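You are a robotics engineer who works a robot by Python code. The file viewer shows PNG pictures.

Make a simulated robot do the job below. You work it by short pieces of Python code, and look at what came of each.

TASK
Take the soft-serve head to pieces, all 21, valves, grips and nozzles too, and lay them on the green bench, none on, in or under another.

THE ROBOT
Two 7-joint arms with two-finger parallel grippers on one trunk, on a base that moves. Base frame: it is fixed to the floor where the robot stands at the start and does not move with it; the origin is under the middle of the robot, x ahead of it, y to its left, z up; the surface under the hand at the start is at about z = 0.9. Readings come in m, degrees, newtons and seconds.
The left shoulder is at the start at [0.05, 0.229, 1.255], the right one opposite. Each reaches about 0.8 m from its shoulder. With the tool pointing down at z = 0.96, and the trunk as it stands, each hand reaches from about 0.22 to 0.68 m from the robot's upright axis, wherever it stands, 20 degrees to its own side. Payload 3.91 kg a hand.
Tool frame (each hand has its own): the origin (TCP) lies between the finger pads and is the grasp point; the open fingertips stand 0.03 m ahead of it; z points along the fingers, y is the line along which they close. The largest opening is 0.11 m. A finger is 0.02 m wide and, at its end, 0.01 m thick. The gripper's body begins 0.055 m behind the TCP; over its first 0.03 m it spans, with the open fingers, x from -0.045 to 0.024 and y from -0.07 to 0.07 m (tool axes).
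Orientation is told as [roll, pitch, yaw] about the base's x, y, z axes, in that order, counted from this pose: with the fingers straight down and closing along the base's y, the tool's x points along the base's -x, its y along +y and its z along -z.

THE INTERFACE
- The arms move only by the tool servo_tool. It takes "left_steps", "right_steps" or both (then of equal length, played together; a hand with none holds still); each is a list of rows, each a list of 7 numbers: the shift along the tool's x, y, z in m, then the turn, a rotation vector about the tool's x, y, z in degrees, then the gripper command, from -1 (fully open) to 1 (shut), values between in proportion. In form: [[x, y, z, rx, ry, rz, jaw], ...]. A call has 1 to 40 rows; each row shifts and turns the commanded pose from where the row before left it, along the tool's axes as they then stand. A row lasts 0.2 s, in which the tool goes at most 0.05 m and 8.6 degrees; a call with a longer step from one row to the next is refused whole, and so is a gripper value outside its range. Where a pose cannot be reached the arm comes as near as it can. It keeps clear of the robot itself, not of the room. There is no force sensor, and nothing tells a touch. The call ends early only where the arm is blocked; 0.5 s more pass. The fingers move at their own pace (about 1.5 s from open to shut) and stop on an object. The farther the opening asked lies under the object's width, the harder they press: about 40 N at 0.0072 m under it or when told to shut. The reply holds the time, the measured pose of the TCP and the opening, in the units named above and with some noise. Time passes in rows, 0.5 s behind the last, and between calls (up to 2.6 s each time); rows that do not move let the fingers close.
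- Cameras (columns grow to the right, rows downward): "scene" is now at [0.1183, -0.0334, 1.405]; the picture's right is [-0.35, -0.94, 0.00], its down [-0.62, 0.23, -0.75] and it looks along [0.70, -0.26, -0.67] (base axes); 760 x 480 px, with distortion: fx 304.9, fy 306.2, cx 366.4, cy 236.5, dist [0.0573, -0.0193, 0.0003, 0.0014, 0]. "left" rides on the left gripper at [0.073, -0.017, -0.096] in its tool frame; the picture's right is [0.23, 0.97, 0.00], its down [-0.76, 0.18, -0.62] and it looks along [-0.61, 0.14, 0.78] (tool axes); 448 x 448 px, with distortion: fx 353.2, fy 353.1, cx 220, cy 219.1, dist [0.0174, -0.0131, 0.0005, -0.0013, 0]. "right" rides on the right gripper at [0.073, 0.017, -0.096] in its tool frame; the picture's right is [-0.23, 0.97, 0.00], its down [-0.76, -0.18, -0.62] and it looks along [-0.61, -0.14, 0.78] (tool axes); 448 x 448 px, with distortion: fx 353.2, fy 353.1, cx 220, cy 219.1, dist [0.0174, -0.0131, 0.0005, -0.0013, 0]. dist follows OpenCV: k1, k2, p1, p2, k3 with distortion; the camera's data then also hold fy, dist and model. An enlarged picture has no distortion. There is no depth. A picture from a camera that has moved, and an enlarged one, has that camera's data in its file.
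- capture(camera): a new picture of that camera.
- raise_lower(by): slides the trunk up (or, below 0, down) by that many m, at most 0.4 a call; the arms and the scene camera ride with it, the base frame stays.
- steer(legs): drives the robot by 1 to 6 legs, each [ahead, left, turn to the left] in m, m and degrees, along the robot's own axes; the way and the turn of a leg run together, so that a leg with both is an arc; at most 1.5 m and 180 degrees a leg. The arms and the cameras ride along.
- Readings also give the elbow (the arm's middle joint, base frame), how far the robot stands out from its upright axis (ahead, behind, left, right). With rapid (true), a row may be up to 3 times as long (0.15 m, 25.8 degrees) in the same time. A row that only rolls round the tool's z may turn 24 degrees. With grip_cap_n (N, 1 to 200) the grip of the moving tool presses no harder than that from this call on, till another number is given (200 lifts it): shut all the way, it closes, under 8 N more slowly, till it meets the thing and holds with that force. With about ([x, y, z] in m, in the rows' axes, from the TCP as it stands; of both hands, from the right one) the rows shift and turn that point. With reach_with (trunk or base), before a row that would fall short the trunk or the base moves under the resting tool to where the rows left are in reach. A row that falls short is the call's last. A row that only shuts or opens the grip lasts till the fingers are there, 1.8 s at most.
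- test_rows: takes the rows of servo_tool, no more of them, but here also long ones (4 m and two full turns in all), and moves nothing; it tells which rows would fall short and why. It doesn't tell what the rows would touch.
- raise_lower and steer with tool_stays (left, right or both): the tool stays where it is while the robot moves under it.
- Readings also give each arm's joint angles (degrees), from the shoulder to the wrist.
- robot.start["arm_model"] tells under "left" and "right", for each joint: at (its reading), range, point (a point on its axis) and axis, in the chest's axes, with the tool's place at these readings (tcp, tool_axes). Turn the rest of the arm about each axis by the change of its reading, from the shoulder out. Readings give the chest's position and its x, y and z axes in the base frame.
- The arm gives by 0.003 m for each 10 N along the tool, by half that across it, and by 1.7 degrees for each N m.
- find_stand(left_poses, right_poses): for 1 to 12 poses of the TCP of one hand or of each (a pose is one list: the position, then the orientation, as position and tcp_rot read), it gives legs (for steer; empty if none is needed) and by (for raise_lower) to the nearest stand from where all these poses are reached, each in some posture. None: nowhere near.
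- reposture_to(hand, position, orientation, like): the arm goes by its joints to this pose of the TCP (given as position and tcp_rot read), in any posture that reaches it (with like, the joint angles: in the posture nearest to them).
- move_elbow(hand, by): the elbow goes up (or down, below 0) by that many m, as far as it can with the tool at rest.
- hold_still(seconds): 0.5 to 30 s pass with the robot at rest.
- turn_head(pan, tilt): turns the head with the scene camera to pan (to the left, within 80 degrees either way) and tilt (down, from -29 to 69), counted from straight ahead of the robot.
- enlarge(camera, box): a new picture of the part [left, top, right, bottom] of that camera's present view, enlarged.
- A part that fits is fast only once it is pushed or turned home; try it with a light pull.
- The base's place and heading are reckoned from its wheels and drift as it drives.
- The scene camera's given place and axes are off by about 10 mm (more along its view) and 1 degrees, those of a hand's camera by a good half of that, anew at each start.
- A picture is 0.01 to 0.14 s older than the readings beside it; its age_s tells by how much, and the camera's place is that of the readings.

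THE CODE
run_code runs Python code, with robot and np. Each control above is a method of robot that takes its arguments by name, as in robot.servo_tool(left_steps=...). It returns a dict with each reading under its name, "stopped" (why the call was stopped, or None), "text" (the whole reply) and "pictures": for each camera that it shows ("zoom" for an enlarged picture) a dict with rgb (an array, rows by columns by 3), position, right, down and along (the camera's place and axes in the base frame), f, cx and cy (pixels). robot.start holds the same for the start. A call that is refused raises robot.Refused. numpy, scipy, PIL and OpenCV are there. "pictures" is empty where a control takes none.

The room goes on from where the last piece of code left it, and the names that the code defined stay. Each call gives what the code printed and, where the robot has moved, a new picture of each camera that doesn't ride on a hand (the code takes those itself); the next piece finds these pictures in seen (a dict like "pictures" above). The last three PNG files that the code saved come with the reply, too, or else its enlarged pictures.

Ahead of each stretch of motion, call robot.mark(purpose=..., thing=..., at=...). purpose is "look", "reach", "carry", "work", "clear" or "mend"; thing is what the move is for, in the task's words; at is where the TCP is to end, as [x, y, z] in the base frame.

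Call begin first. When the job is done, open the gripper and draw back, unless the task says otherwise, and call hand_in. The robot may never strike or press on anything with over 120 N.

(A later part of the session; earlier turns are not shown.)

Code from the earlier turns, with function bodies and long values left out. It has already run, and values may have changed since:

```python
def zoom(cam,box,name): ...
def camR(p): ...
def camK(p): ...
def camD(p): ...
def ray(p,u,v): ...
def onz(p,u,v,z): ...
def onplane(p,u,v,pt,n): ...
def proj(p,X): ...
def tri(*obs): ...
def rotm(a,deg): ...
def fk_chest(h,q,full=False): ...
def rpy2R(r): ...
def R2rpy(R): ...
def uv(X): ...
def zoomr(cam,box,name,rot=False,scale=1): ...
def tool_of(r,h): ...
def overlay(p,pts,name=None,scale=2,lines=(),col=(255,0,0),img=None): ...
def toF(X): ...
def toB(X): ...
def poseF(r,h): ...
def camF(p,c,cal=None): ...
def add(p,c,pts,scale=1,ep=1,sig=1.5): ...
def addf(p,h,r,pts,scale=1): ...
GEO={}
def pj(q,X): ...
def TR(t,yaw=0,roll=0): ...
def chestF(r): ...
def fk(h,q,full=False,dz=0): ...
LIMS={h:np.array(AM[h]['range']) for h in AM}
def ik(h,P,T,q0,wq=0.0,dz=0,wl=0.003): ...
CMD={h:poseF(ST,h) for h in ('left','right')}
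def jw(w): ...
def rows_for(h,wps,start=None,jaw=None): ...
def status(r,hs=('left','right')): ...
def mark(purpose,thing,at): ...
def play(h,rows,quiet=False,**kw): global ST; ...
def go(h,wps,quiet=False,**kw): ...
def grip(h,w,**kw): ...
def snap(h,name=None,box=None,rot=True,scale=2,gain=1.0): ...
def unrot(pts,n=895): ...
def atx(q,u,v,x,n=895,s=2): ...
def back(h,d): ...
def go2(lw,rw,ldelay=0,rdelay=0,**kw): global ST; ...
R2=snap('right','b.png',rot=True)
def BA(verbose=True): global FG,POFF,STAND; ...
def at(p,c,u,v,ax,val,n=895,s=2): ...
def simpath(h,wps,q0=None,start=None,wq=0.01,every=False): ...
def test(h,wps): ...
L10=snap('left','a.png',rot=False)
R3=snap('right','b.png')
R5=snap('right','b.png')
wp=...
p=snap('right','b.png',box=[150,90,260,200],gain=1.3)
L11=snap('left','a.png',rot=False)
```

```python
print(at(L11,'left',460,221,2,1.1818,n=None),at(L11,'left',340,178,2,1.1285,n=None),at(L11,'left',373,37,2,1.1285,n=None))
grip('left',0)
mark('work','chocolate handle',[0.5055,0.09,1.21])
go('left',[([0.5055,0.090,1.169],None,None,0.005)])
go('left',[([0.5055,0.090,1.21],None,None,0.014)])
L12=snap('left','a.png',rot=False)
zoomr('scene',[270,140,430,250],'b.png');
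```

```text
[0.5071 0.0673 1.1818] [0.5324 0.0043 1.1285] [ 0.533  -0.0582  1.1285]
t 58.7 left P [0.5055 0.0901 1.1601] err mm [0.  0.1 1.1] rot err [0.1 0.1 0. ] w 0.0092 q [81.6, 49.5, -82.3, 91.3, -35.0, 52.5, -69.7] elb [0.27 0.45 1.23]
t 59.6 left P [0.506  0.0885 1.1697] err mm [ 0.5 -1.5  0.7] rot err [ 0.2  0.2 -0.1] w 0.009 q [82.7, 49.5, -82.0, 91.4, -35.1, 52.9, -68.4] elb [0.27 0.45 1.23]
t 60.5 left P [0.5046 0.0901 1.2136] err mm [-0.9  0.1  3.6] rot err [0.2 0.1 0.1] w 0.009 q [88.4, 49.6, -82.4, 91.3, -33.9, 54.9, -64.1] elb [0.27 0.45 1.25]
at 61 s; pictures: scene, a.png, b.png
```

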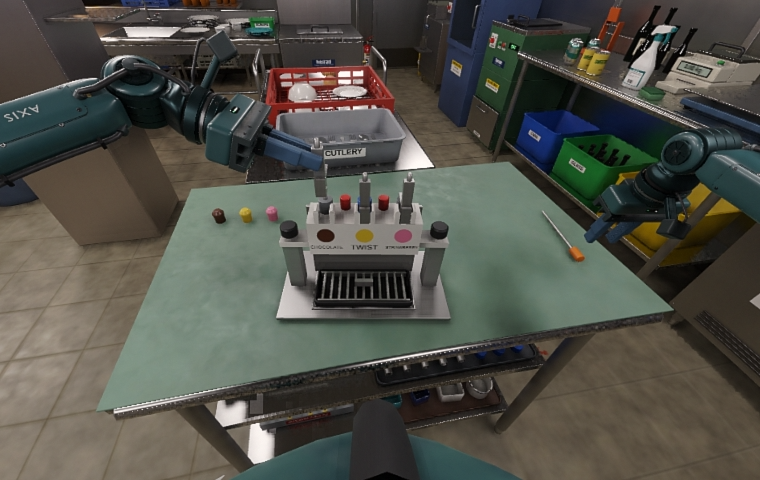

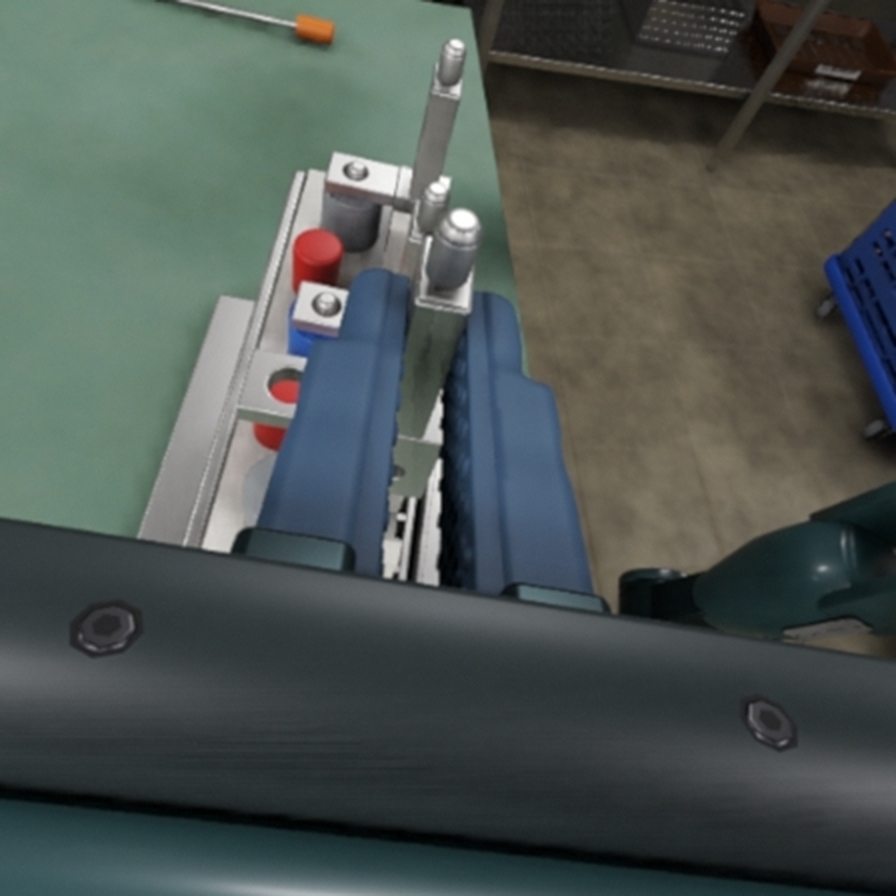

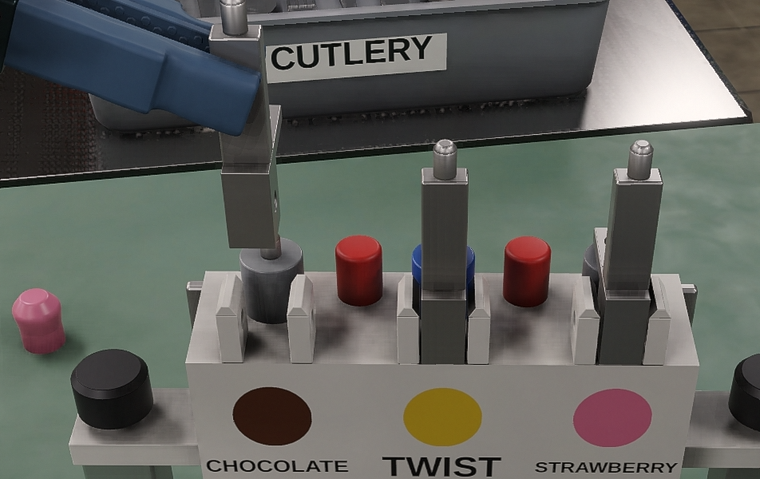

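```python
def TS(s,t0=68,y1=-180): return TR(t0-90*s,-90+(y1+90)*s,180)
def carry_side(P0,x,y,z,t0=68,y1=-180):
    return [([P0[0],max(0.2,P0[1]+0.12),P0[2]-0.005],TS(0.25,t0,y1)),([x,(y+0.3)/2 if y>0.3 else 0.28,1.10],TS(0.62,t0,y1)),([x,y,0.985],TS(1,t0,y1)),([x,y,z+0.012],None,None,0.022),([x,y,z],None,None,0.005)]
wp=carry_side(CMD['left'][0],0.513,0.39,0.9325)
simpath('left',wp);r=test('left',wp)
mark('carry','chocolate handle',wp[-1][0])
if 'every row' in r['text']:
    go('left',wp);snap('left','a.png');zoomr('scene',[110,220,260,330],'b.png')
```

```text
[0.506 0.21  1.205] [ 98.  46. -87.  70. -42.  96. -82.] err 0.0 elb [0.28 0.44 1.29] wr [0.56 0.34 1.34]
[0.513 0.345 1.1  ] [ 102.   51. -103.   73.  -72.   95. -124.] err 0.0 elb [0.26 0.46 1.29] wr [0.55 0.37 1.29]
[0.513 0.39  0.985] [  82.   70.  -97.   98. -107.   57. -146.] err 0.0 elb [0.18 0.51 1.23] wr [0.44 0.39 1.16]
[0.513 0.39  0.944] [  76.   68.  -96.   95. -110.   53. -145.] err 0.0 elb [0.18 0.51 1.22] wr [0.44 0.39 1.12]
[0.513 0.39  0.932] [  72.   67.  -94.   94. -112.   52. -145.] err 0.0 elb [0.19 0.51 1.21] wr [0.44 0.39 1.11]
22 every row is in reach
t 65.4 left P [0.513  0.389  0.9332] err mm [ 0.  -1.   0.7] rot err [-0.1  0.4  0.1] w 0.009 q [77.3, 67.0, -100.4, 93.7, -110.3, 49.9, -143.9] elb [0.19 0.51 1.22]
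at 65 s; pictures: scene, a.png, b.png
```

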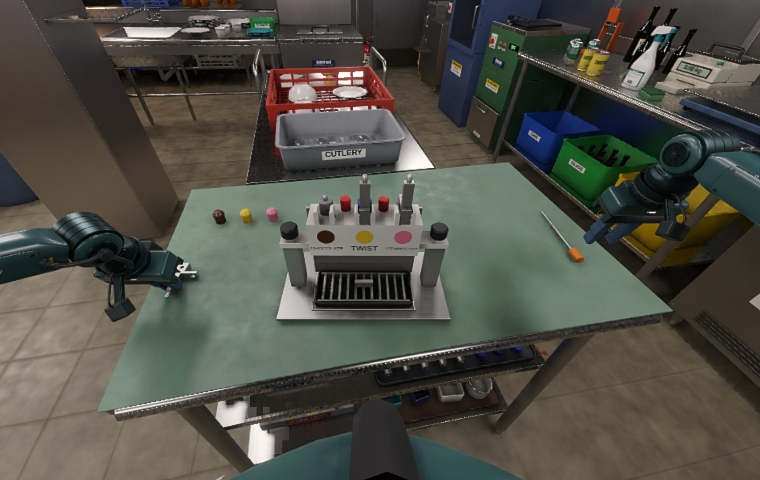

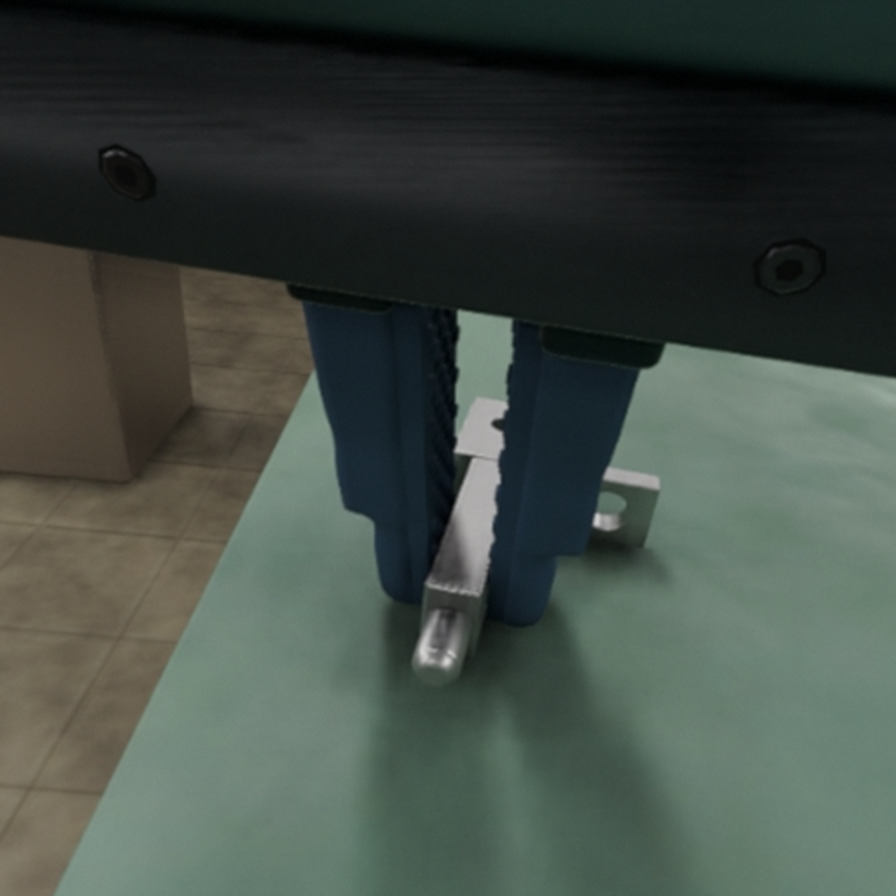

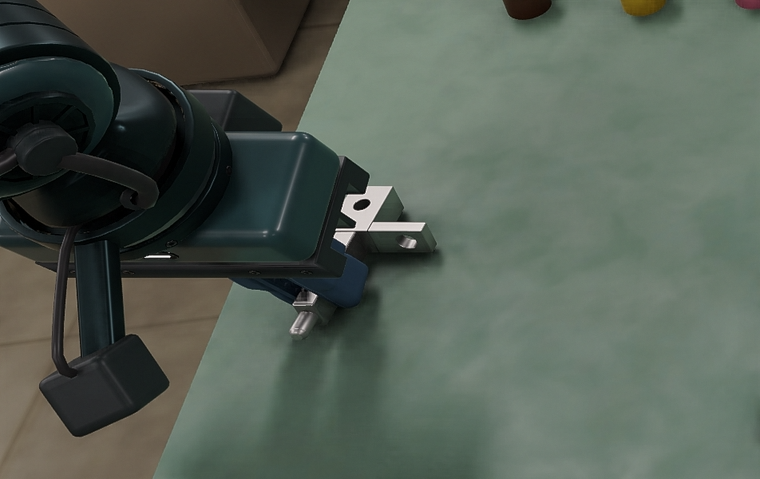

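```python
def return_side(Pg,w,t0=68,y1=-180,dz=0.03):
    P=CMD['left'][0];Pg=np.array(Pg)
    return [(P+[-0.012,0,0.035],None,None,0.02),([0.505,max(0.28,P[1]-0.03),1.09],TS(0.7,t0,y1),w),([Pg[0],0.2,Pg[2]+dz+0.02],TS(0.22,t0,y1)),([Pg[0],Pg[1]+0.05,Pg[2]+dz-0.008],TS(0,t0,y1)),(Pg+[0,0.02,0.008],None,None,0.02),(Pg,None,None,0.011)]
def release(h,thing,w):
    mark('clear',thing,CMD[h][0]+[0,0,0.035]);grip(h,w,quiet=True)
release('left','chocolate handle',0.028)
Pg=[0.506,0.0248,1.159]
wp=return_side(Pg,0.03)
go('left',wp[:1],quiet=True)
mark('reach','twist handle',Pg)
go('left',wp[1:])
L13=snap('left','a.png',rot=False)
```

```text
t 71.5 left P [0.5044 0.0231 1.1593] err mm [-1.6 -1.7  0.3] rot err [ 0.1  0.1 -0.1] w 0.0302 q [81.6, 41.2, -83.2, 91.3, -39.8, 45.5, -64.0] elb [0.3  0.42 1.22]
at 72 s; pictures: scene, a.png
```

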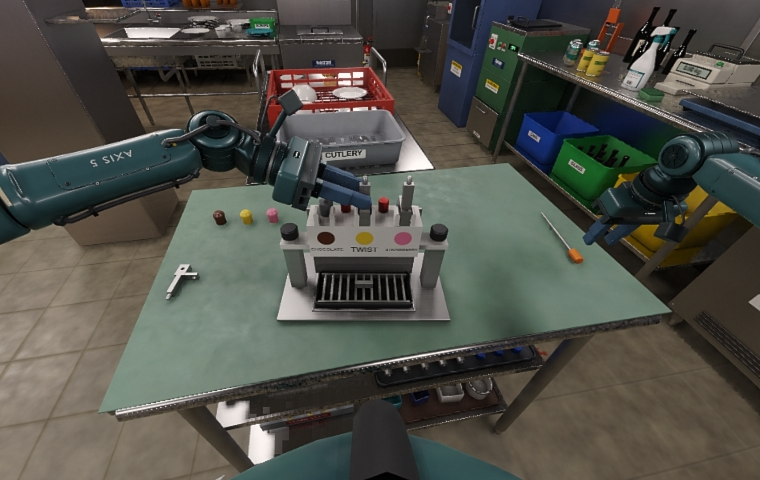

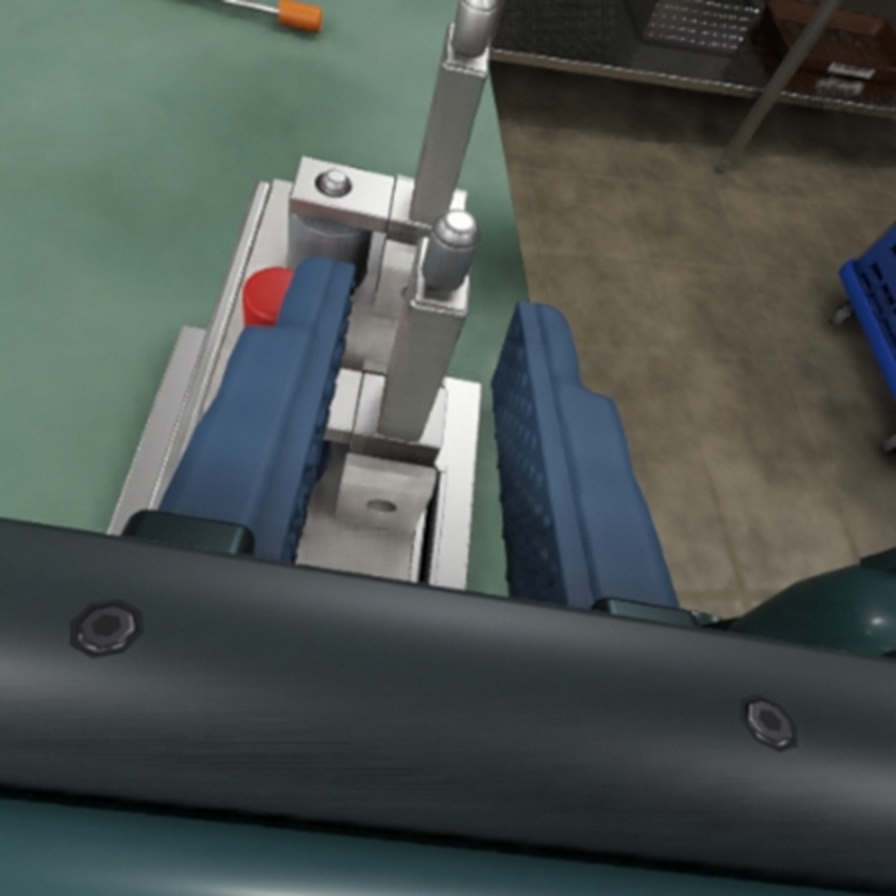

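```python
def lift(h,thing,dz,slow=0.01):
    P=CMD[h][0];mark('work',thing,P+[0,0,dz]);return go(h,[(P+[0,0,slow],None,None,0.005),(P+[0,0,dz],None,None,0.015)])
grip('left',0)
r=lift('left','twist handle',0.05)
assert 0.007<r['left_width']<0.011
wp=carry_side(CMD['left'][0],0.513,0.323,0.9322)
mark('carry','twist handle',wp[-1][0]);go('left',wp);snap('left','b.png')
release('left','twist handle',0.026)
Pg=[0.5065,-0.0398,1.159]
wp=return_side(Pg,0.03)
go('left',wp[:1],quiet=True)
mark('reach','strawberry handle',Pg)
go('left',wp[1:])
L14=snap('left','a.png',rot=False)
```

```text
t 72.3 left P [0.5047 0.0231 1.1593] err mm [-1.3 -1.7  0.3] rot err [ 0.1  0.2 -0.2] w 0.0095 q [81.6, 41.2, -83.2, 91.2, -39.7, 45.5, -64.0] elb [0.3  0.42 1.22]
t 73.8 left P [0.5063 0.0244 1.2095] err mm [ 0.3 -0.4  0.5] rot err [ 0.1  0.1 -0.1] w 0.0096 q [87.0, 41.1, -81.8, 91.1, -39.5, 48.3, -58.5] elb [0.3  0.42 1.25]
t 78.8 left P [0.5134 0.3224 0.9336] err mm [ 0.4 -0.6  1.4] rot err [-0.2  0.2 -0.2] w 0.0096 q [77.4, 60.8, -101.2, 98.3, -117.1, 53.3, -131.3] elb [0.22 0.49 1.22]
t 85.3 left P [ 0.5057 -0.0413  1.1588] err mm [-0.8 -1.5 -0.2] rot err [ 0.3  0.3 -0.1] w 0.03 q [83.5, 31.8, -85.3, 88.2, -43.1, 40.3, -58.6] elb [0.33 0.37 1.22]
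at 85 s; pictures: scene, b.png, a.png
```

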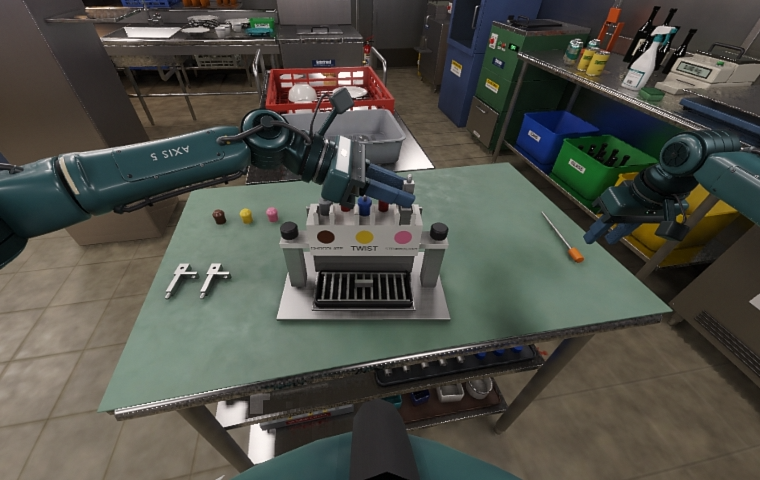

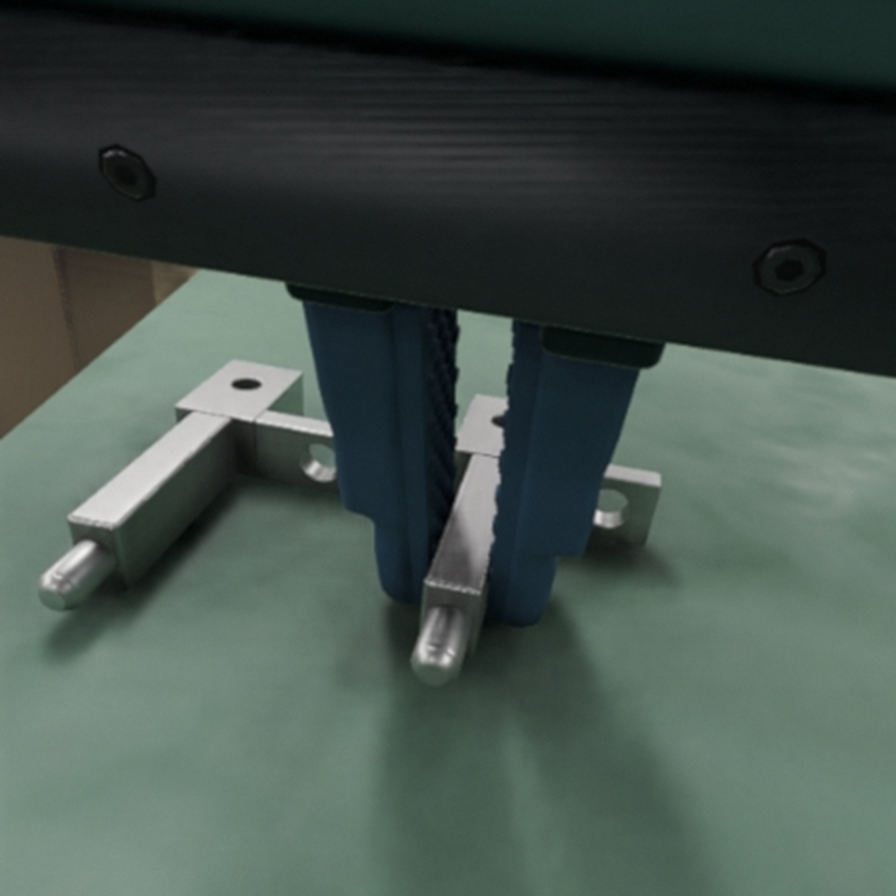

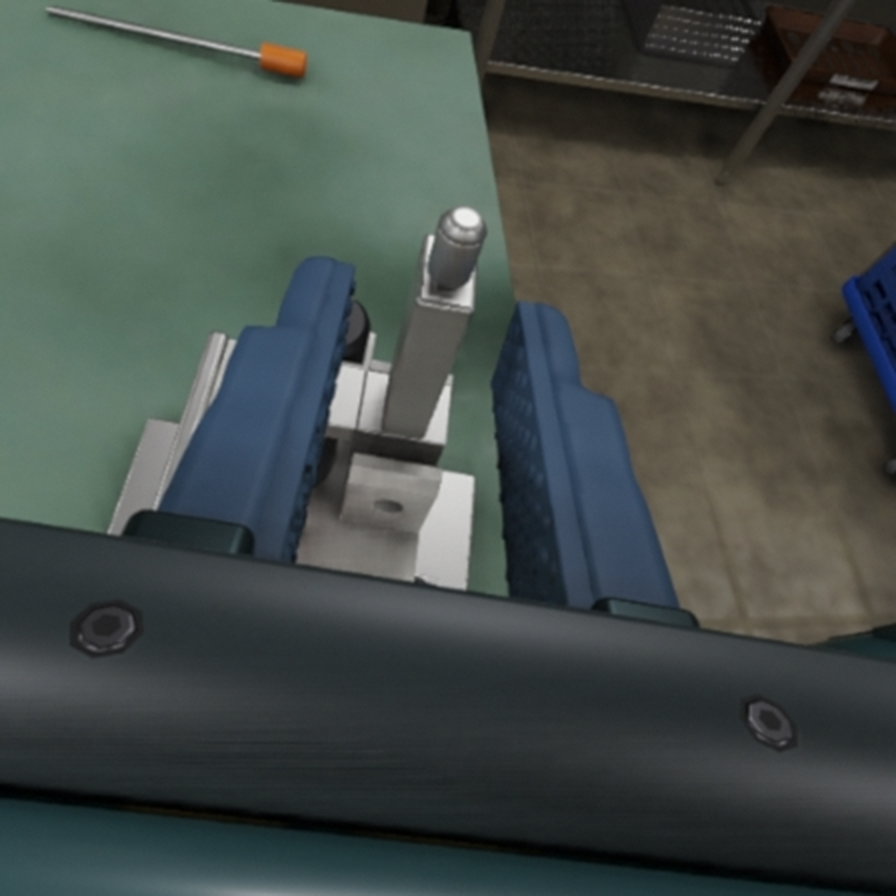

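```python
grip('left',0)
r=lift('left','strawberry handle',0.055)
assert 0.007<r['left_width']<0.011
wp=carry_side(CMD['left'][0],0.513,0.256,0.9318)
mark('carry','strawberry handle',wp[-1][0]);go('left',wp);snap('left','b.png')
release('left','strawberry handle',0.026)
TP=TR(33,-90,180)
def tcp_from_tip(tip,T): return np.array(tip)-0.029*T[:,2]
Pg=tcp_from_tip([0.5402,0.0332-0.002,1.108],TP);print(Pg)
P=CMD['left'][0]
go('left',[(P+[-0.012,0,0.035],None,None,0.02)],quiet=True)
mark('reach','left red plug',Pg)
go('left',[([0.51,0.255,1.10],TR(15,-35,180+180) if 0 else TS(0.7,33+20),0.028),([0.535,0.15,1.19],TR(20,-105,180)),(Pg-0.04*TP[:,2],TP,None,0.03)])
L15=snap('left','a.png',rot=False)
```

```text
t 86.0 left P [ 0.5056 -0.0413  1.1589] err mm [-0.9 -1.5 -0.1] rot err [ 0.3  0.3 -0.2] w 0.0092 q [83.5, 31.8, -85.3, 88.2, -43.1, 40.3, -58.7] elb [0.32 0.38 1.23]
t 87.4 left P [ 0.507  -0.0415  1.2142] err mm [ 0.5 -1.7  0.2] rot err [ 0.4  0.3 -0.3] w 0.0092 q [89.5, 31.8, -83.8, 88.1, -42.5, 43.3, -52.9] elb [0.33 0.37 1.26]
t 92.5 left P [0.5136 0.2559 0.9324] err mm [ 0.6 -0.1  0.6] rot err [ 0.1  0.2 -0.2] w 0.0092 q [79.7, 52.4, -104.6, 100.7, -121.5, 56.8, -119.1] elb [0.26 0.46 1.22]
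[0.5402 0.047  1.1323]
t 97.8 left P [0.5399 0.069  1.1666] err mm [-0.3  0.2  0.7] rot err [ 0.2 -0.1 -0.2] w 0.0282 q [93.7, 32.1, -82.9, 78.8, -66.4, 75.3, -43.8] elb [0.33 0.37 1.28]
at 98 s; pictures: scene, b.png, a.png
```

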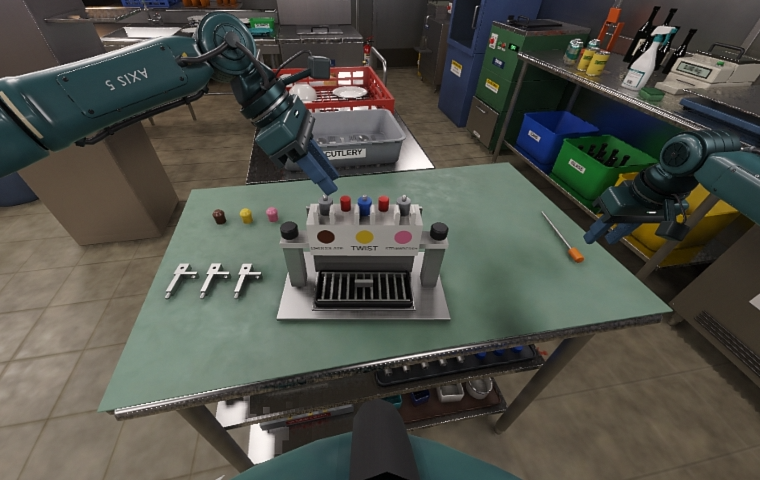

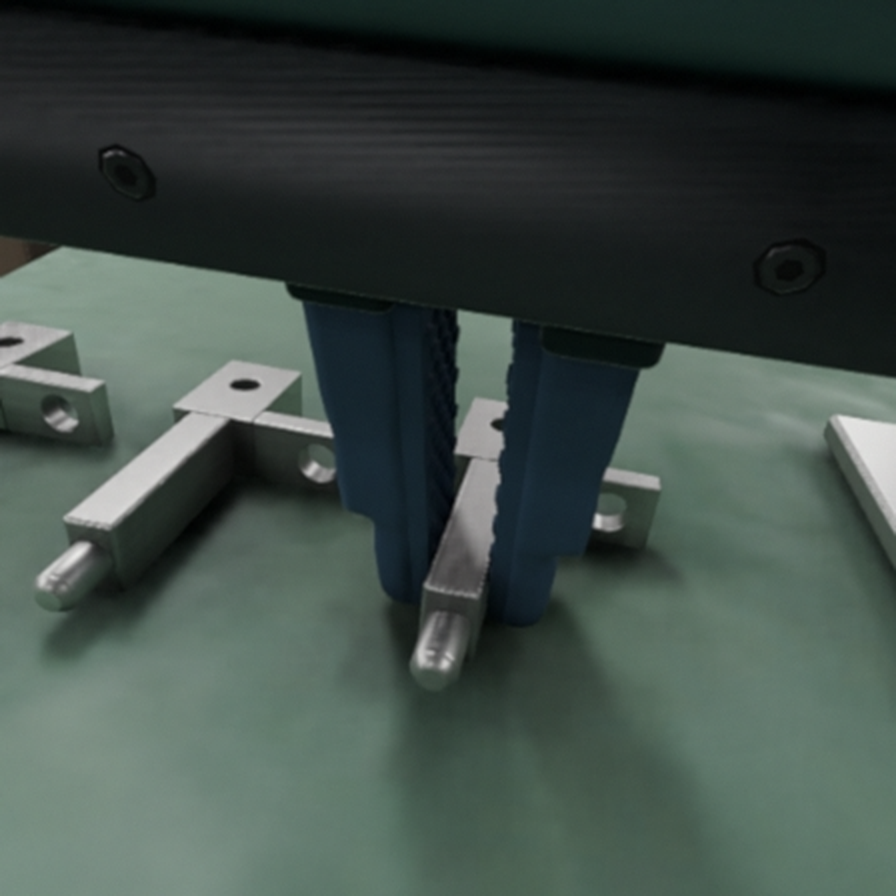

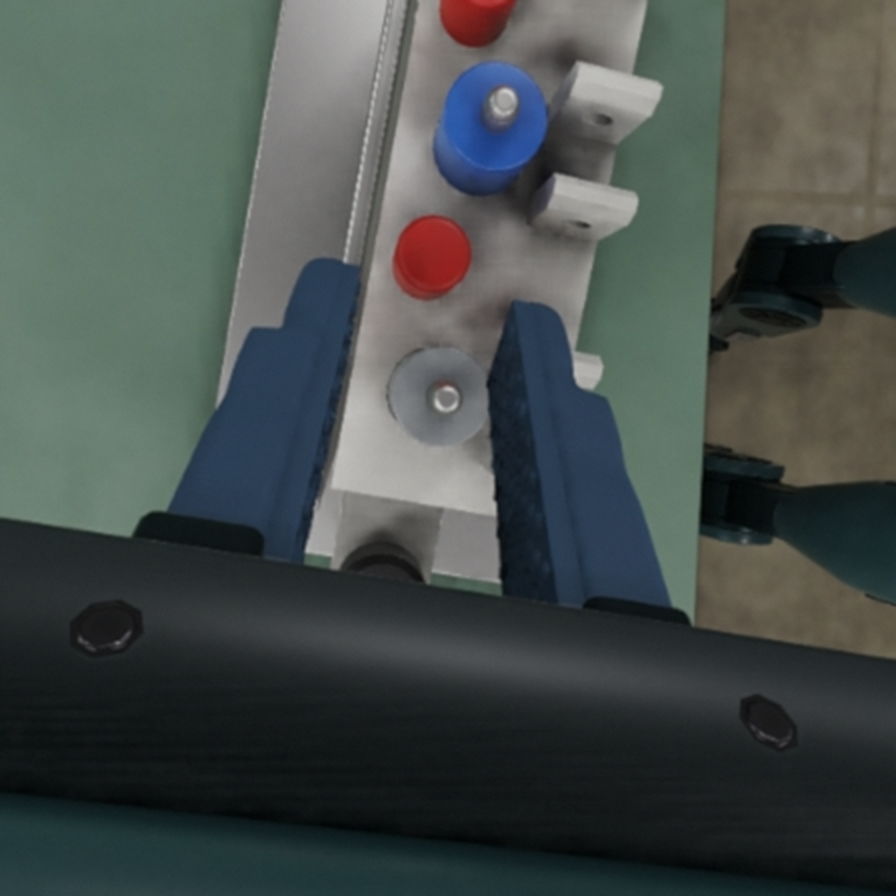

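```python
add(L15,'left',dict(plug_L=(434,251),stem_L=(446,397),stem_M=(504,101),vtop_L=(438,396),vtop_M=(497,115)),scale=2,sig=0.8)
add(L10,'left',dict(stud_L=(457,131),plug_L=(327,204),plug_R=(357,91),stem_M=(369,125),stem_R=(391,25)),scale=2,sig=0.8)
add(L11,'left',dict(stud_L=(460,221),stem_M=(340,178),stem_R=(373,37),plug_R=(327,128)),scale=2,sig=0.8)
ZS3=zoomr('scene',[300,175,430,257],'b.png')
for px in [(389,396),(487,397)]: print(at(L15,'left',*px,2,1.122,n=None))
for px in [(397,251),(471,251),(434,251)]: print(at(L15,'left',*px,2,1.118,n=None))
for px in [(346,260),(361,262),(334,490)]: print(at(L15,'left',*px,2,1.093,n=None))
```

```text
[0.544  0.0684 1.122 ]
[0.5216 0.0644 1.122 ]
[0.548  0.0355 1.118 ]
[0.5312 0.032  1.118 ]
[0.5397 0.0337 1.118 ]
[0.5603 0.0366 1.093 ]
[0.5564 0.0363 1.093 ]
[0.5528 0.0974 1.093 ]
at 98 s; pictures: b.png
```

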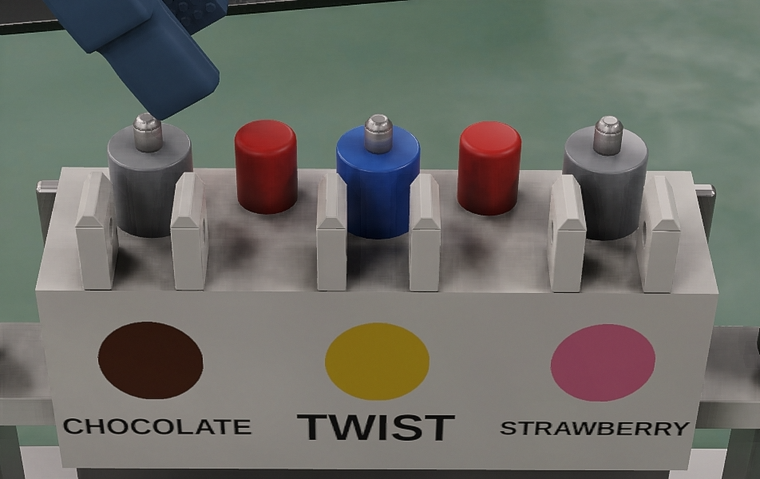

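```python
add(ZS3,'scene',dict(plug_L=(265,133),plug_R=(490,135),stem_L=(146,118),stem_M=(378,120),stem_R=(609,121),vtop_L=(149,146),vtop_M=(378,148),vtop_R=(607,149),headT_L=(36,290),headT_R=(718,294),headTB_L=(62,167),headTB_R=(691,172)),sig=2)
add(L15,'left',dict(headTB_L=(334,490)),scale=2,sig=0.8)
add(R2,'right',unrot(dict(headTB_R=(609,617))),scale=2,sig=0.8)
add(R3,'right',unrot(dict(headTB_R=(692,546),nut_R=(661,823),stem_R=(560,366),pin_X=(501,608),headB_R=(452,775))),scale=2,sig=0.8)
add(R5,'right',unrot(dict(plateF_R=(312,688),plateF_L=(296,370),nut_R=(466,367))),scale=2,sig=0.8)
GEO.update(vtop=np.array([0.532,0.065,1.121]),headTB=np.array([0.552,0.095,1.095]))
BA()
```

```text
scene [ -4.6024   0.8573 -10.3192] [-0.1865  0.3974 -0.559 ]
left [4.8569 3.9226 4.2836] [ 0.5267 -0.9239 -0.111 ]
right [5.3589 1.2646 6.1226] [-0.0645  0.4188 -0.6841]
stand y,yaw 0.0008829584583677547 -0.0158027002789758 sd 0.0004052414141263116 drift [ 0.0005 -0.0018  0.0046] finger [0.0095 0.0012 0.0299]
benchFL [0.298  0.3972 0.9011] sd [0.0016 0.0017 0.001 ]
benchRL [0.8833 0.5025 0.9008] sd [0.0034 0.0023 0.001 ]
disc [0.497  0.0651 1.0677] sd [0.0019 0.0005 0.0019]
earT [0.5151 0.1513 1.0362] sd [0.0026 0.0011 0.0026]
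grip [0.5072 0.0653 1.2024] sd [0.0008 0.0003 0.0007]
headB [0.4959 0.0952 1.0249] sd [0.0007 0.0005 0.0009]
headT [0.4982 0.095  1.0928] sd [0.0023 0.0007 0.002 ]
headTB [0.5534 0.095  1.0946] sd [0.0005 0.0004 0.0007]
nut [0.5323 0.1347 1.0597] sd [0.0006 0.0004 0.0008]
pin [ 0.5055 -0.1127  1.1085] sd [0.0006 0.0009 0.0012]
plateF [0.4427 0.1634 0.9091] sd [0.001  0.0005 0.0012]
plug [0.5401 0.0322 1.1163] sd [0.0005 0.0002 0.0006]
rim [0.4593 0.0991 0.9162] sd [0.0013 0.0005 0.0017]
stem [0.5321 0.0647 1.1269] sd [0.0005 0.0003 0.0006]
stud [0.5058 0.0652 1.1811] sd [0.0005 0.0003 0.0006]
vtop [0.5324 0.065  1.1175] sd [0.0006 0.0003 0.0007]
rms 0.7514358743212475 max pose off 0.0022403474339177535
big scene headB_R 0 [-2.9436  1.4128]
big scene grip_M 0 [ 2.2175 -0.5407]
big left nut_L 0 [0.2129 2.8853]
big left stem_M 1 [ 0.2214 -2.8524]
big left finger None [-2.517  0.235]
big left finger None [ 2.4421 -0.9528]
big left finger None [ 3.685  -0.4141]
big left finger None [-0.3673  2.3995]
big right finger None [-0.1847  2.3719]
at 98 s; pictures: none, as the robot has not moved
```

```python
q=camF(L15,'left');P,T=poseF(L15['r'],'left')
for px in [(358,264),(325,258),(303,268),(283,327),(251,328),(222,402),(170,510),(513,302),(556,312),(577,388),(606,397),(668,600)]:
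    X=onplane(q,(px[0]+.5)/2-.5,(px[1]+.5)/2-.5,P+T[:,0]*0.0095,T[:,0]);print(px,(X-P)@T)
print([at(L15,'left',*px,2,1.126,n=None) for px in [(556,173),(637,193),(579,62),(661,84)]])
q=camF(ZS3,'scene')
print([onplane(q,*p,[0.497,0,0],np.array([1.,0,0])) for p in [(317,290),(346,290),(317,226),(346,226),(331,207),(409,290),(440,290)]])
```

```text
(358, 264) [ 0.0095 -0.0155  0.0323]
(325, 258) [ 0.0095 -0.0218  0.0318]
(303, 268) [ 0.0095 -0.0249  0.0257]
(283, 327) [ 0.0095 -0.0244  0.004 ]
(251, 328) [ 0.0095 -0.029   0.0018]
(222, 402) [ 0.0095 -0.0284 -0.0181]
(170, 510) [ 0.0095 -0.0287 -0.0389]
(513, 302) [0.0095 0.0153 0.0303]
(556, 312) [0.0095 0.024  0.0299]
(577, 388) [0.0095 0.0245 0.0034]
(606, 397) [0.0095 0.0295 0.0024]
(668, 600) [ 0.0095  0.0297 -0.0401]
[array([0.5176, 0.0128, 1.126 ]), array([0.4986, 0.013 , 1.126 ]), array([ 0.5174, -0.0111,  1.126 ]), array([ 0.4984, -0.0108,  1.126 ])]
[array([0.497 , 0.0178, 1.0943]), array([0.497 , 0.0098, 1.0944]), array([0.497 , 0.0175, 1.1167]), array([0.497 , 0.0097, 1.1168]), array([0.497 , 0.0137, 1.1232]), array([ 0.497 , -0.0077,  1.0944]), array([ 0.497 , -0.0163,  1.0945])]
at 98 s; pictures: none, as the robot has not moved
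```

```python
def tcp_from_tip(tip,T): return np.array(tip)-0.030*T[:,2]
Pg=tcp_from_tip([0.5405,0.0312,1.1072],TP);print(Pg)
go('left',[(Pg-0.012*TP[:,2],None,0.024,0.015),(Pg,None,None,0.006)])
snap('left','a.png',rot=False)
r=grip('left',0)
assert 0.014<r['left_width']<0.019
mark('work','left red plug',Pg+[0,0,0.06])
go('left',[(Pg+[0,0,0.008],None,None,0.004)])
go('left',[(Pg+[0,0,0.05],None,None,0.014)])
zoomr('scene',[290,150,430,240],'b.png');
```

```text
[0.5405 0.0475 1.1324]
t 99.1 left P [0.5397 0.0482 1.1325] err mm [-0.8  0.6  0.1] rot err [ 0.2 -0.  -0.4] w 0.0242 q [90.6, 30.0, -84.3, 79.4, -68.9, 71.1, -42.9] elb [0.33 0.36 1.26]
t 99.6 left P [0.5404 0.047  1.1328] err mm [-0.1 -0.6  0.4] rot err [ 0.2 -0.1 -0.3] w 0.0156 q [90.6, 30.0, -84.3, 79.3, -69.0, 71.1, -42.9] elb [0.33 0.36 1.26]
t 100.4 left P [0.5389 0.0469 1.1405] err mm [-1.6 -0.7  0.1] rot err [ 0.2 -0.1 -0.3] w 0.0154 q [91.3, 29.8, -83.9, 79.2, -68.6, 71.9, -42.5] elb [0.33 0.36 1.26]
t 101.4 left P [0.5386 0.047  1.1841] err mm [-1.9 -0.6  1.7] rot err [ 0.3 -0.  -0.3] w 0.0154 q [95.1, 29.0, -81.9, 77.5, -66.6, 76.2, -41.2] elb [0.33 0.36 1.28]
at 101 s; pictures: scene, a.png, b.png
```

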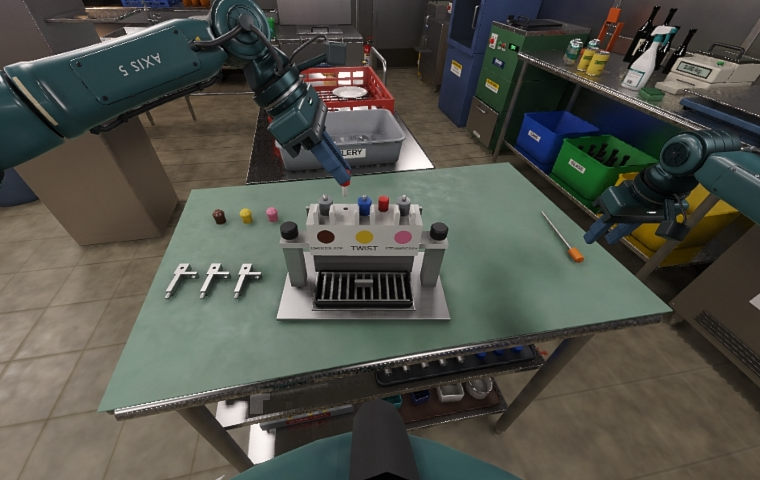

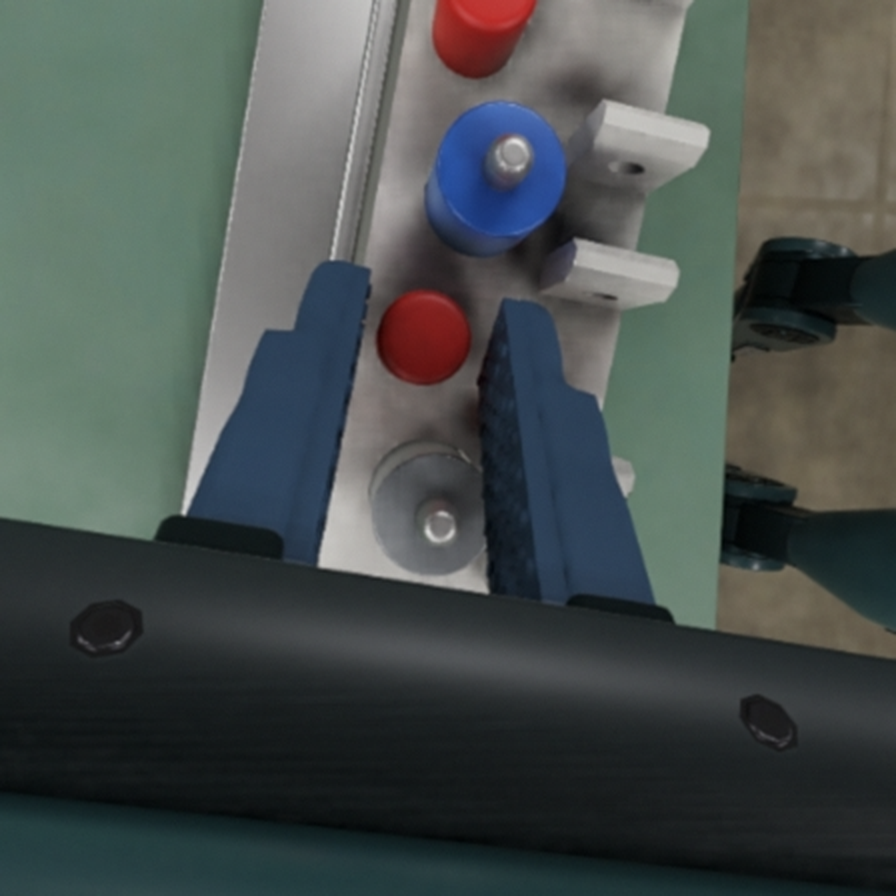

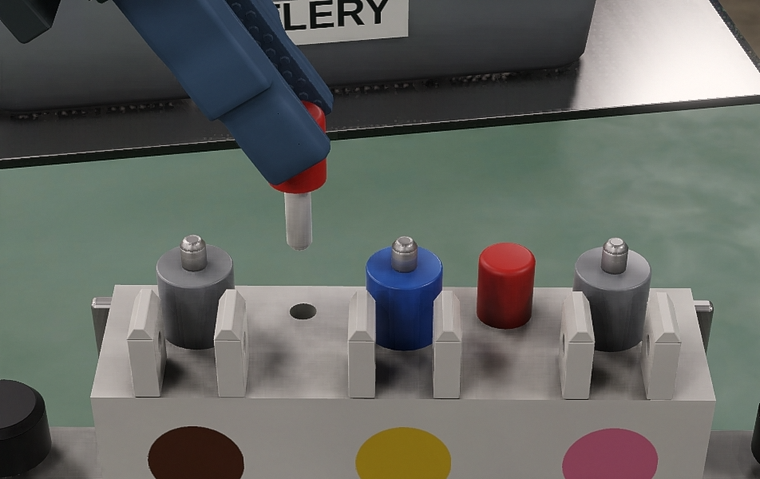

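```python
def carry_plug(P0,x,y,z):
    return [(P0+[0,0.015,0.02],None,None,0.02),([0.50,0.19,1.18],TR(5,-118,180)),([0.42,max(y,0.225),1.07],TR(-28,-155,180)),([x,y,0.98],TR(52,0)),([x,y,z+0.012],None,None,0.02),([x,y,z],None,None,0.005)]
wp=carry_plug(CMD['left'][0],0.368,0.215,0.928)
simpath('left',wp);r=test('left',wp)
mark('carry','left red plug',wp[-1][0])
if 'every row' in r['text']:
    go('left',wp);snap('left','a.png');zoomr('scene',[160,280,310,390],'b.png')
```

```text
[0.54  0.063 1.202] [ 98.  31. -83.  77. -64.  78. -43.] err 0.0 elb [0.33 0.37 1.3 ] wr [0.54 0.17 1.36]
[0.5  0.19 1.18] [110.  40. -99.  87. -70.  93. -70.] err 0.0 elb [0.29 0.41 1.34] wr [0.51 0.2  1.37]
[0.42  0.225 1.07 ] [ 104.   54. -109.  131. -117.   85.  -75.] err 0.0 elb [0.25 0.47 1.3 ] wr [0.34 0.19 1.24]
[0.368 0.215 0.98 ] [ 106.   39. -147.  143. -164.   81.  -51.] err 0.0142 elb [0.3  0.41 1.31] wr [0.24 0.19 1.12]
[0.368 0.215 0.94 ] [  99.   33. -147.  137. -164.   83.  -47.] err 0.0185 elb [0.32 0.39 1.28] wr [0.24 0.17 1.08]
[0.368 0.215 0.928] [  97.   32. -147.  135. -164.   83.  -46.] err 0.0195 elb [0.32 0.38 1.27] wr [0.24 0.17 1.07]
24 left hand would fall short: row 18, 19, 20, 21, 24 (row 18: joint 4, 5 at its end (1 is at the shoulder); short by 0.005 m and 2.0 degrees; another posture of the arm reaches the last pose; with reach_with the robot looks for a place from which the rows are in reach)
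at 101 s; pictures: scene
```

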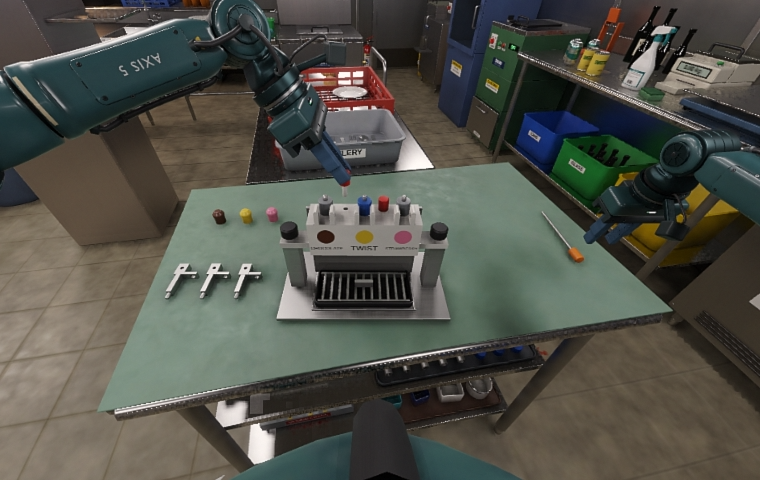

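```python
def margin(h,q): lo,hi=LIMS[h].T;return float(np.minimum(q-lo,hi-q).min())
for x,y in ((0.39,0.2),(0.40,0.25),(0.40,0.3),(0.40,0.36)):
    for yaw in (0,20,40,60,90):
        T=TR(52,yaw);qq,e,a=ik('left',tcp_from_tip([x,y,0.9095],T),T,np.array([85,55,-110,115,-130,65,-100.]),0.005);print(x,y,yaw,np.round(qq),round(e,4),round(margin('left',qq)))
```

```text
0.39 0.2 0 [  96.   27. -147.  135. -164.   85.  -43.] 0.0175 0
0.39 0.2 20 [  86.   27. -141.  131. -164.   99.  -33.] 0.0 0
0.39 0.2 40 [  84.   21. -132.  123. -143.  106.  -22.] 0.0 9
0.39 0.2 60 [  87.   13. -130.  112. -122.  105.  -10.] 0.0 10
0.39 0.2 90 [  87.   10. -127.   94.  -98.  105.   -2.] 0.0 10
0.4 0.25 0 [ -26.   17.    4.  133. -164.   55. -172.] 0.0093 0
0.4 0.25 20 [  93.   33. -147.  132. -164.   92.  -34.] 0.0054 0
0.4 0.25 40 [  81.   35. -129.  126. -155.  105.  -32.] 0.0 9
0.4 0.25 60 [  86.   25. -130.  115. -131.  105.  -16.] 0.0 10
0.4 0.25 90 [  87.   18. -127.   97. -104.  104.   -6.] 0.0 11
0.4 0.3 0 [ -28.   19.    9.  132. -164.   53. -172.] 0.0016 0
0.4 0.3 20 [  96.   45. -147.  132. -164.   86.  -43.] 0.013 0
0.4 0.3 40 [  78.   48. -128.  128. -164.  100.  -40.] 0.0 0
0.4 0.3 60 [  83.   37. -127.  119. -140.  105.  -23.] 0.0 10
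0.4 0.3 90 [  87.   28. -127.  101. -111.  104.   -9.] 0.0 11
0.4 0.36 0 [ 108.   98. -147.  128. -164.   31. -110.] 0.0221 0
0.4 0.36 20 [ 102.   64. -147.  130. -164.   71.  -61.] 0.0175 0
0.4 0.36 40 [  94.   51. -147.  128. -164.   89.  -35.] 0.0014 0
0.4 0.36 60 [  78.   51. -122.  121. -152.  103.  -35.] 0.0 12
0.4 0.36 90 [  85.   39. -125.  104. -120.  105.  -16.] 0.0 10
at 101 s; pictures: none, as the robot has not moved
```

```python
def carry_plug(P0,x,y,yaw=-8,t=47):
    T=TR(t,yaw);P=tcp_from_tip([x,y,0.9105],T)
    return [(P0+[0,0.015,0.02],None,None,0.02),([0.56,0.20,1.18],TR(5,-118,180)),([0.62,0.25,1.08],TR(-28,-160,180)),(P+[0,0.003,0.05],T),(P+[0,0,0.012],None,None,0.02),(P,None,None,0.005)]
wp=carry_plug(CMD['left'][0],0.682,0.215)
simpath('left',wp);r=test('left',wp)
mark('carry','left red plug',wp[-1][0])
if 'every row' in r['text']:
    go('left',wp);snap('left','a.png');zoomr('scene',[160,170,330,300],'b.png')
```

```text
[0.54  0.063 1.202] [ 98.  31. -83.  77. -64.  78. -43.] err 0.0 elb [0.33 0.37 1.3 ] wr [0.54 0.17 1.36]
[0.56 0.2  1.18] [ 108.   32. -100.   68.  -71.   95.  -82.] err 0.0 elb [0.32 0.37 1.34] wr [0.57 0.21 1.37]
[0.62 0.25 1.08] [  98.   39. -105.   83. -109.   70. -110.] err 0.0 elb [0.31 0.41 1.29] wr [0.54 0.22 1.25]
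[0.66  0.221 0.981] [  80.   41. -102.   80. -137.   37. -119.] err 0.0 elb [0.3  0.41 1.21] wr [0.52 0.24 1.11]
[0.66  0.218 0.943] [  75.   38. -100.   76. -142.   35. -118.] err 0.0 elb [0.3  0.4  1.19] wr [0.52 0.24 1.07]
[0.66  0.218 0.931] [  72.   38.  -98.   75. -143.   34. -118.] err 0.0 elb [0.3  0.4  1.18] wr [0.52 0.24 1.06]
24 every row is in reach
t 106.8 left P [0.6617 0.2196 0.9317] err mm [1.4 1.5 0.7] rot err [ 0.1  0.2 -0.2] w 0.0154 q [76.3, 37.2, -104.2, 74.7, -142.0, 32.5, -114.6] elb [0.3  0.4  1.19]
at 107 s; pictures: scene, a.png, b.png
```

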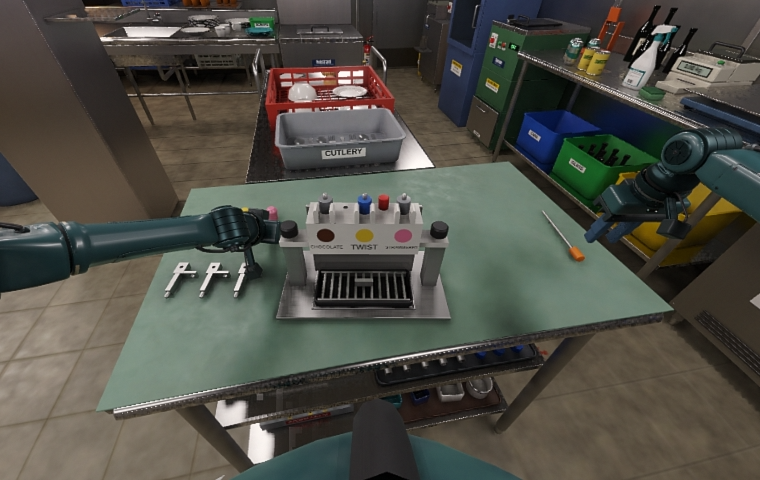

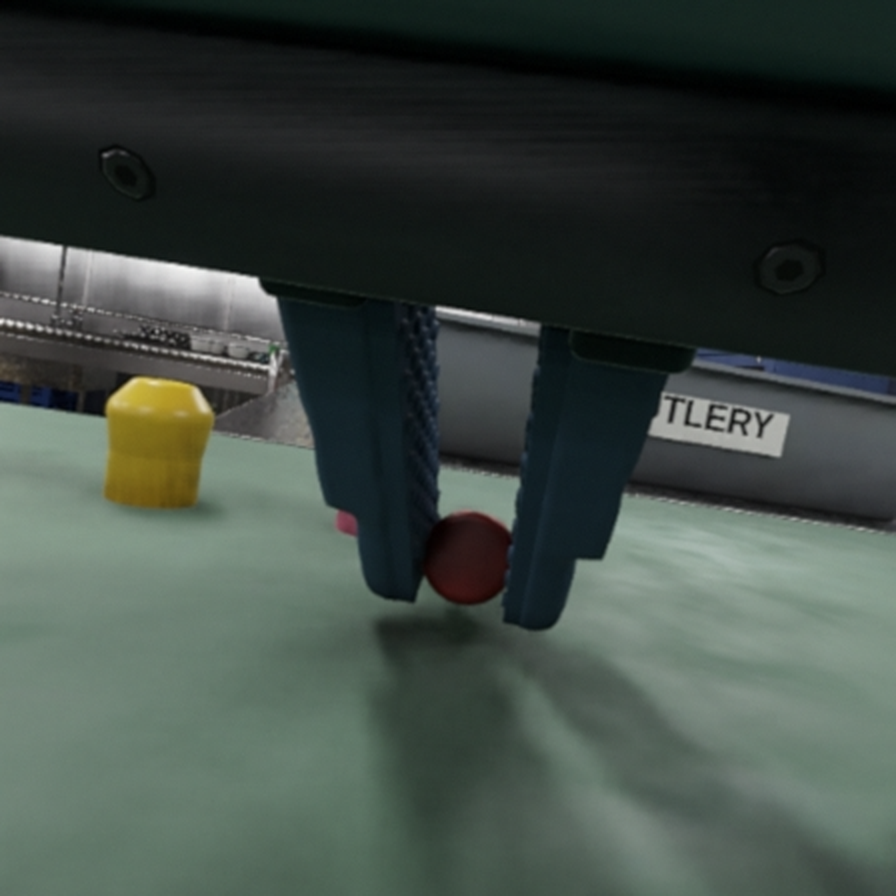

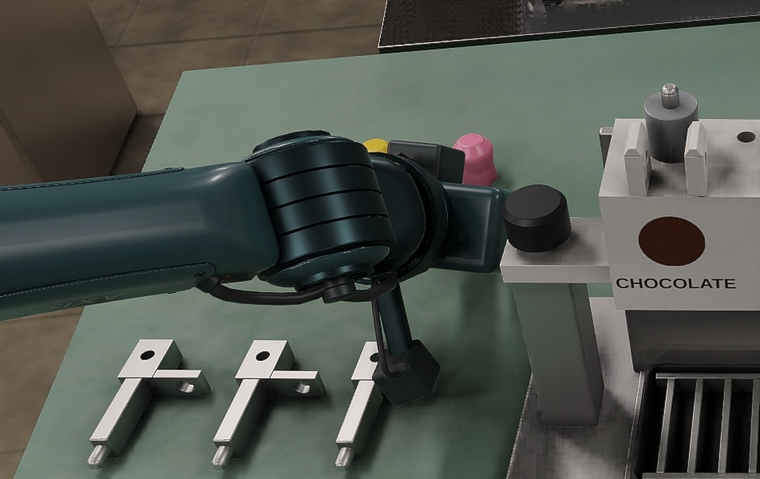

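```python
go('left',[(CMD['left'][0]+[0,0,-0.002],None,None,0.004)],quiet=True)
release('left','left red plug',0.03)
P,T=CMD['left']
go('left',[(P+[-0.02,0.003,0.04],None,None,0.02)],quiet=True)
snap('left','a.png')
Pg=tcp_from_tip([0.5405,-0.0337,1.1072],TP)
mark('reach','right red plug',Pg)
go('left',[([0.60,0.25,1.09],TR(-25,-158,180),0.024),([0.55,0.15,1.19],TR(10,-113,180)),(Pg-0.04*TP[:,2]+[0,0.01,0.005],TP),(Pg-0.014*TP[:,2],None,None,0.015),(Pg,None,None,0.006)])
snap('left','b.png',rot=False);
```

```text
t 114.0 left P [ 0.5395 -0.0176  1.1334] err mm [-1.  -0.2  1. ] rot err [ 0.3  0.1 -0.4] w 0.0236 q [90.7, 20.1, -83.6, 74.1, -71.3, 70.2, -38.3] elb [0.35 0.32 1.26]
at 114 s; pictures: scene, a.png, b.png
```

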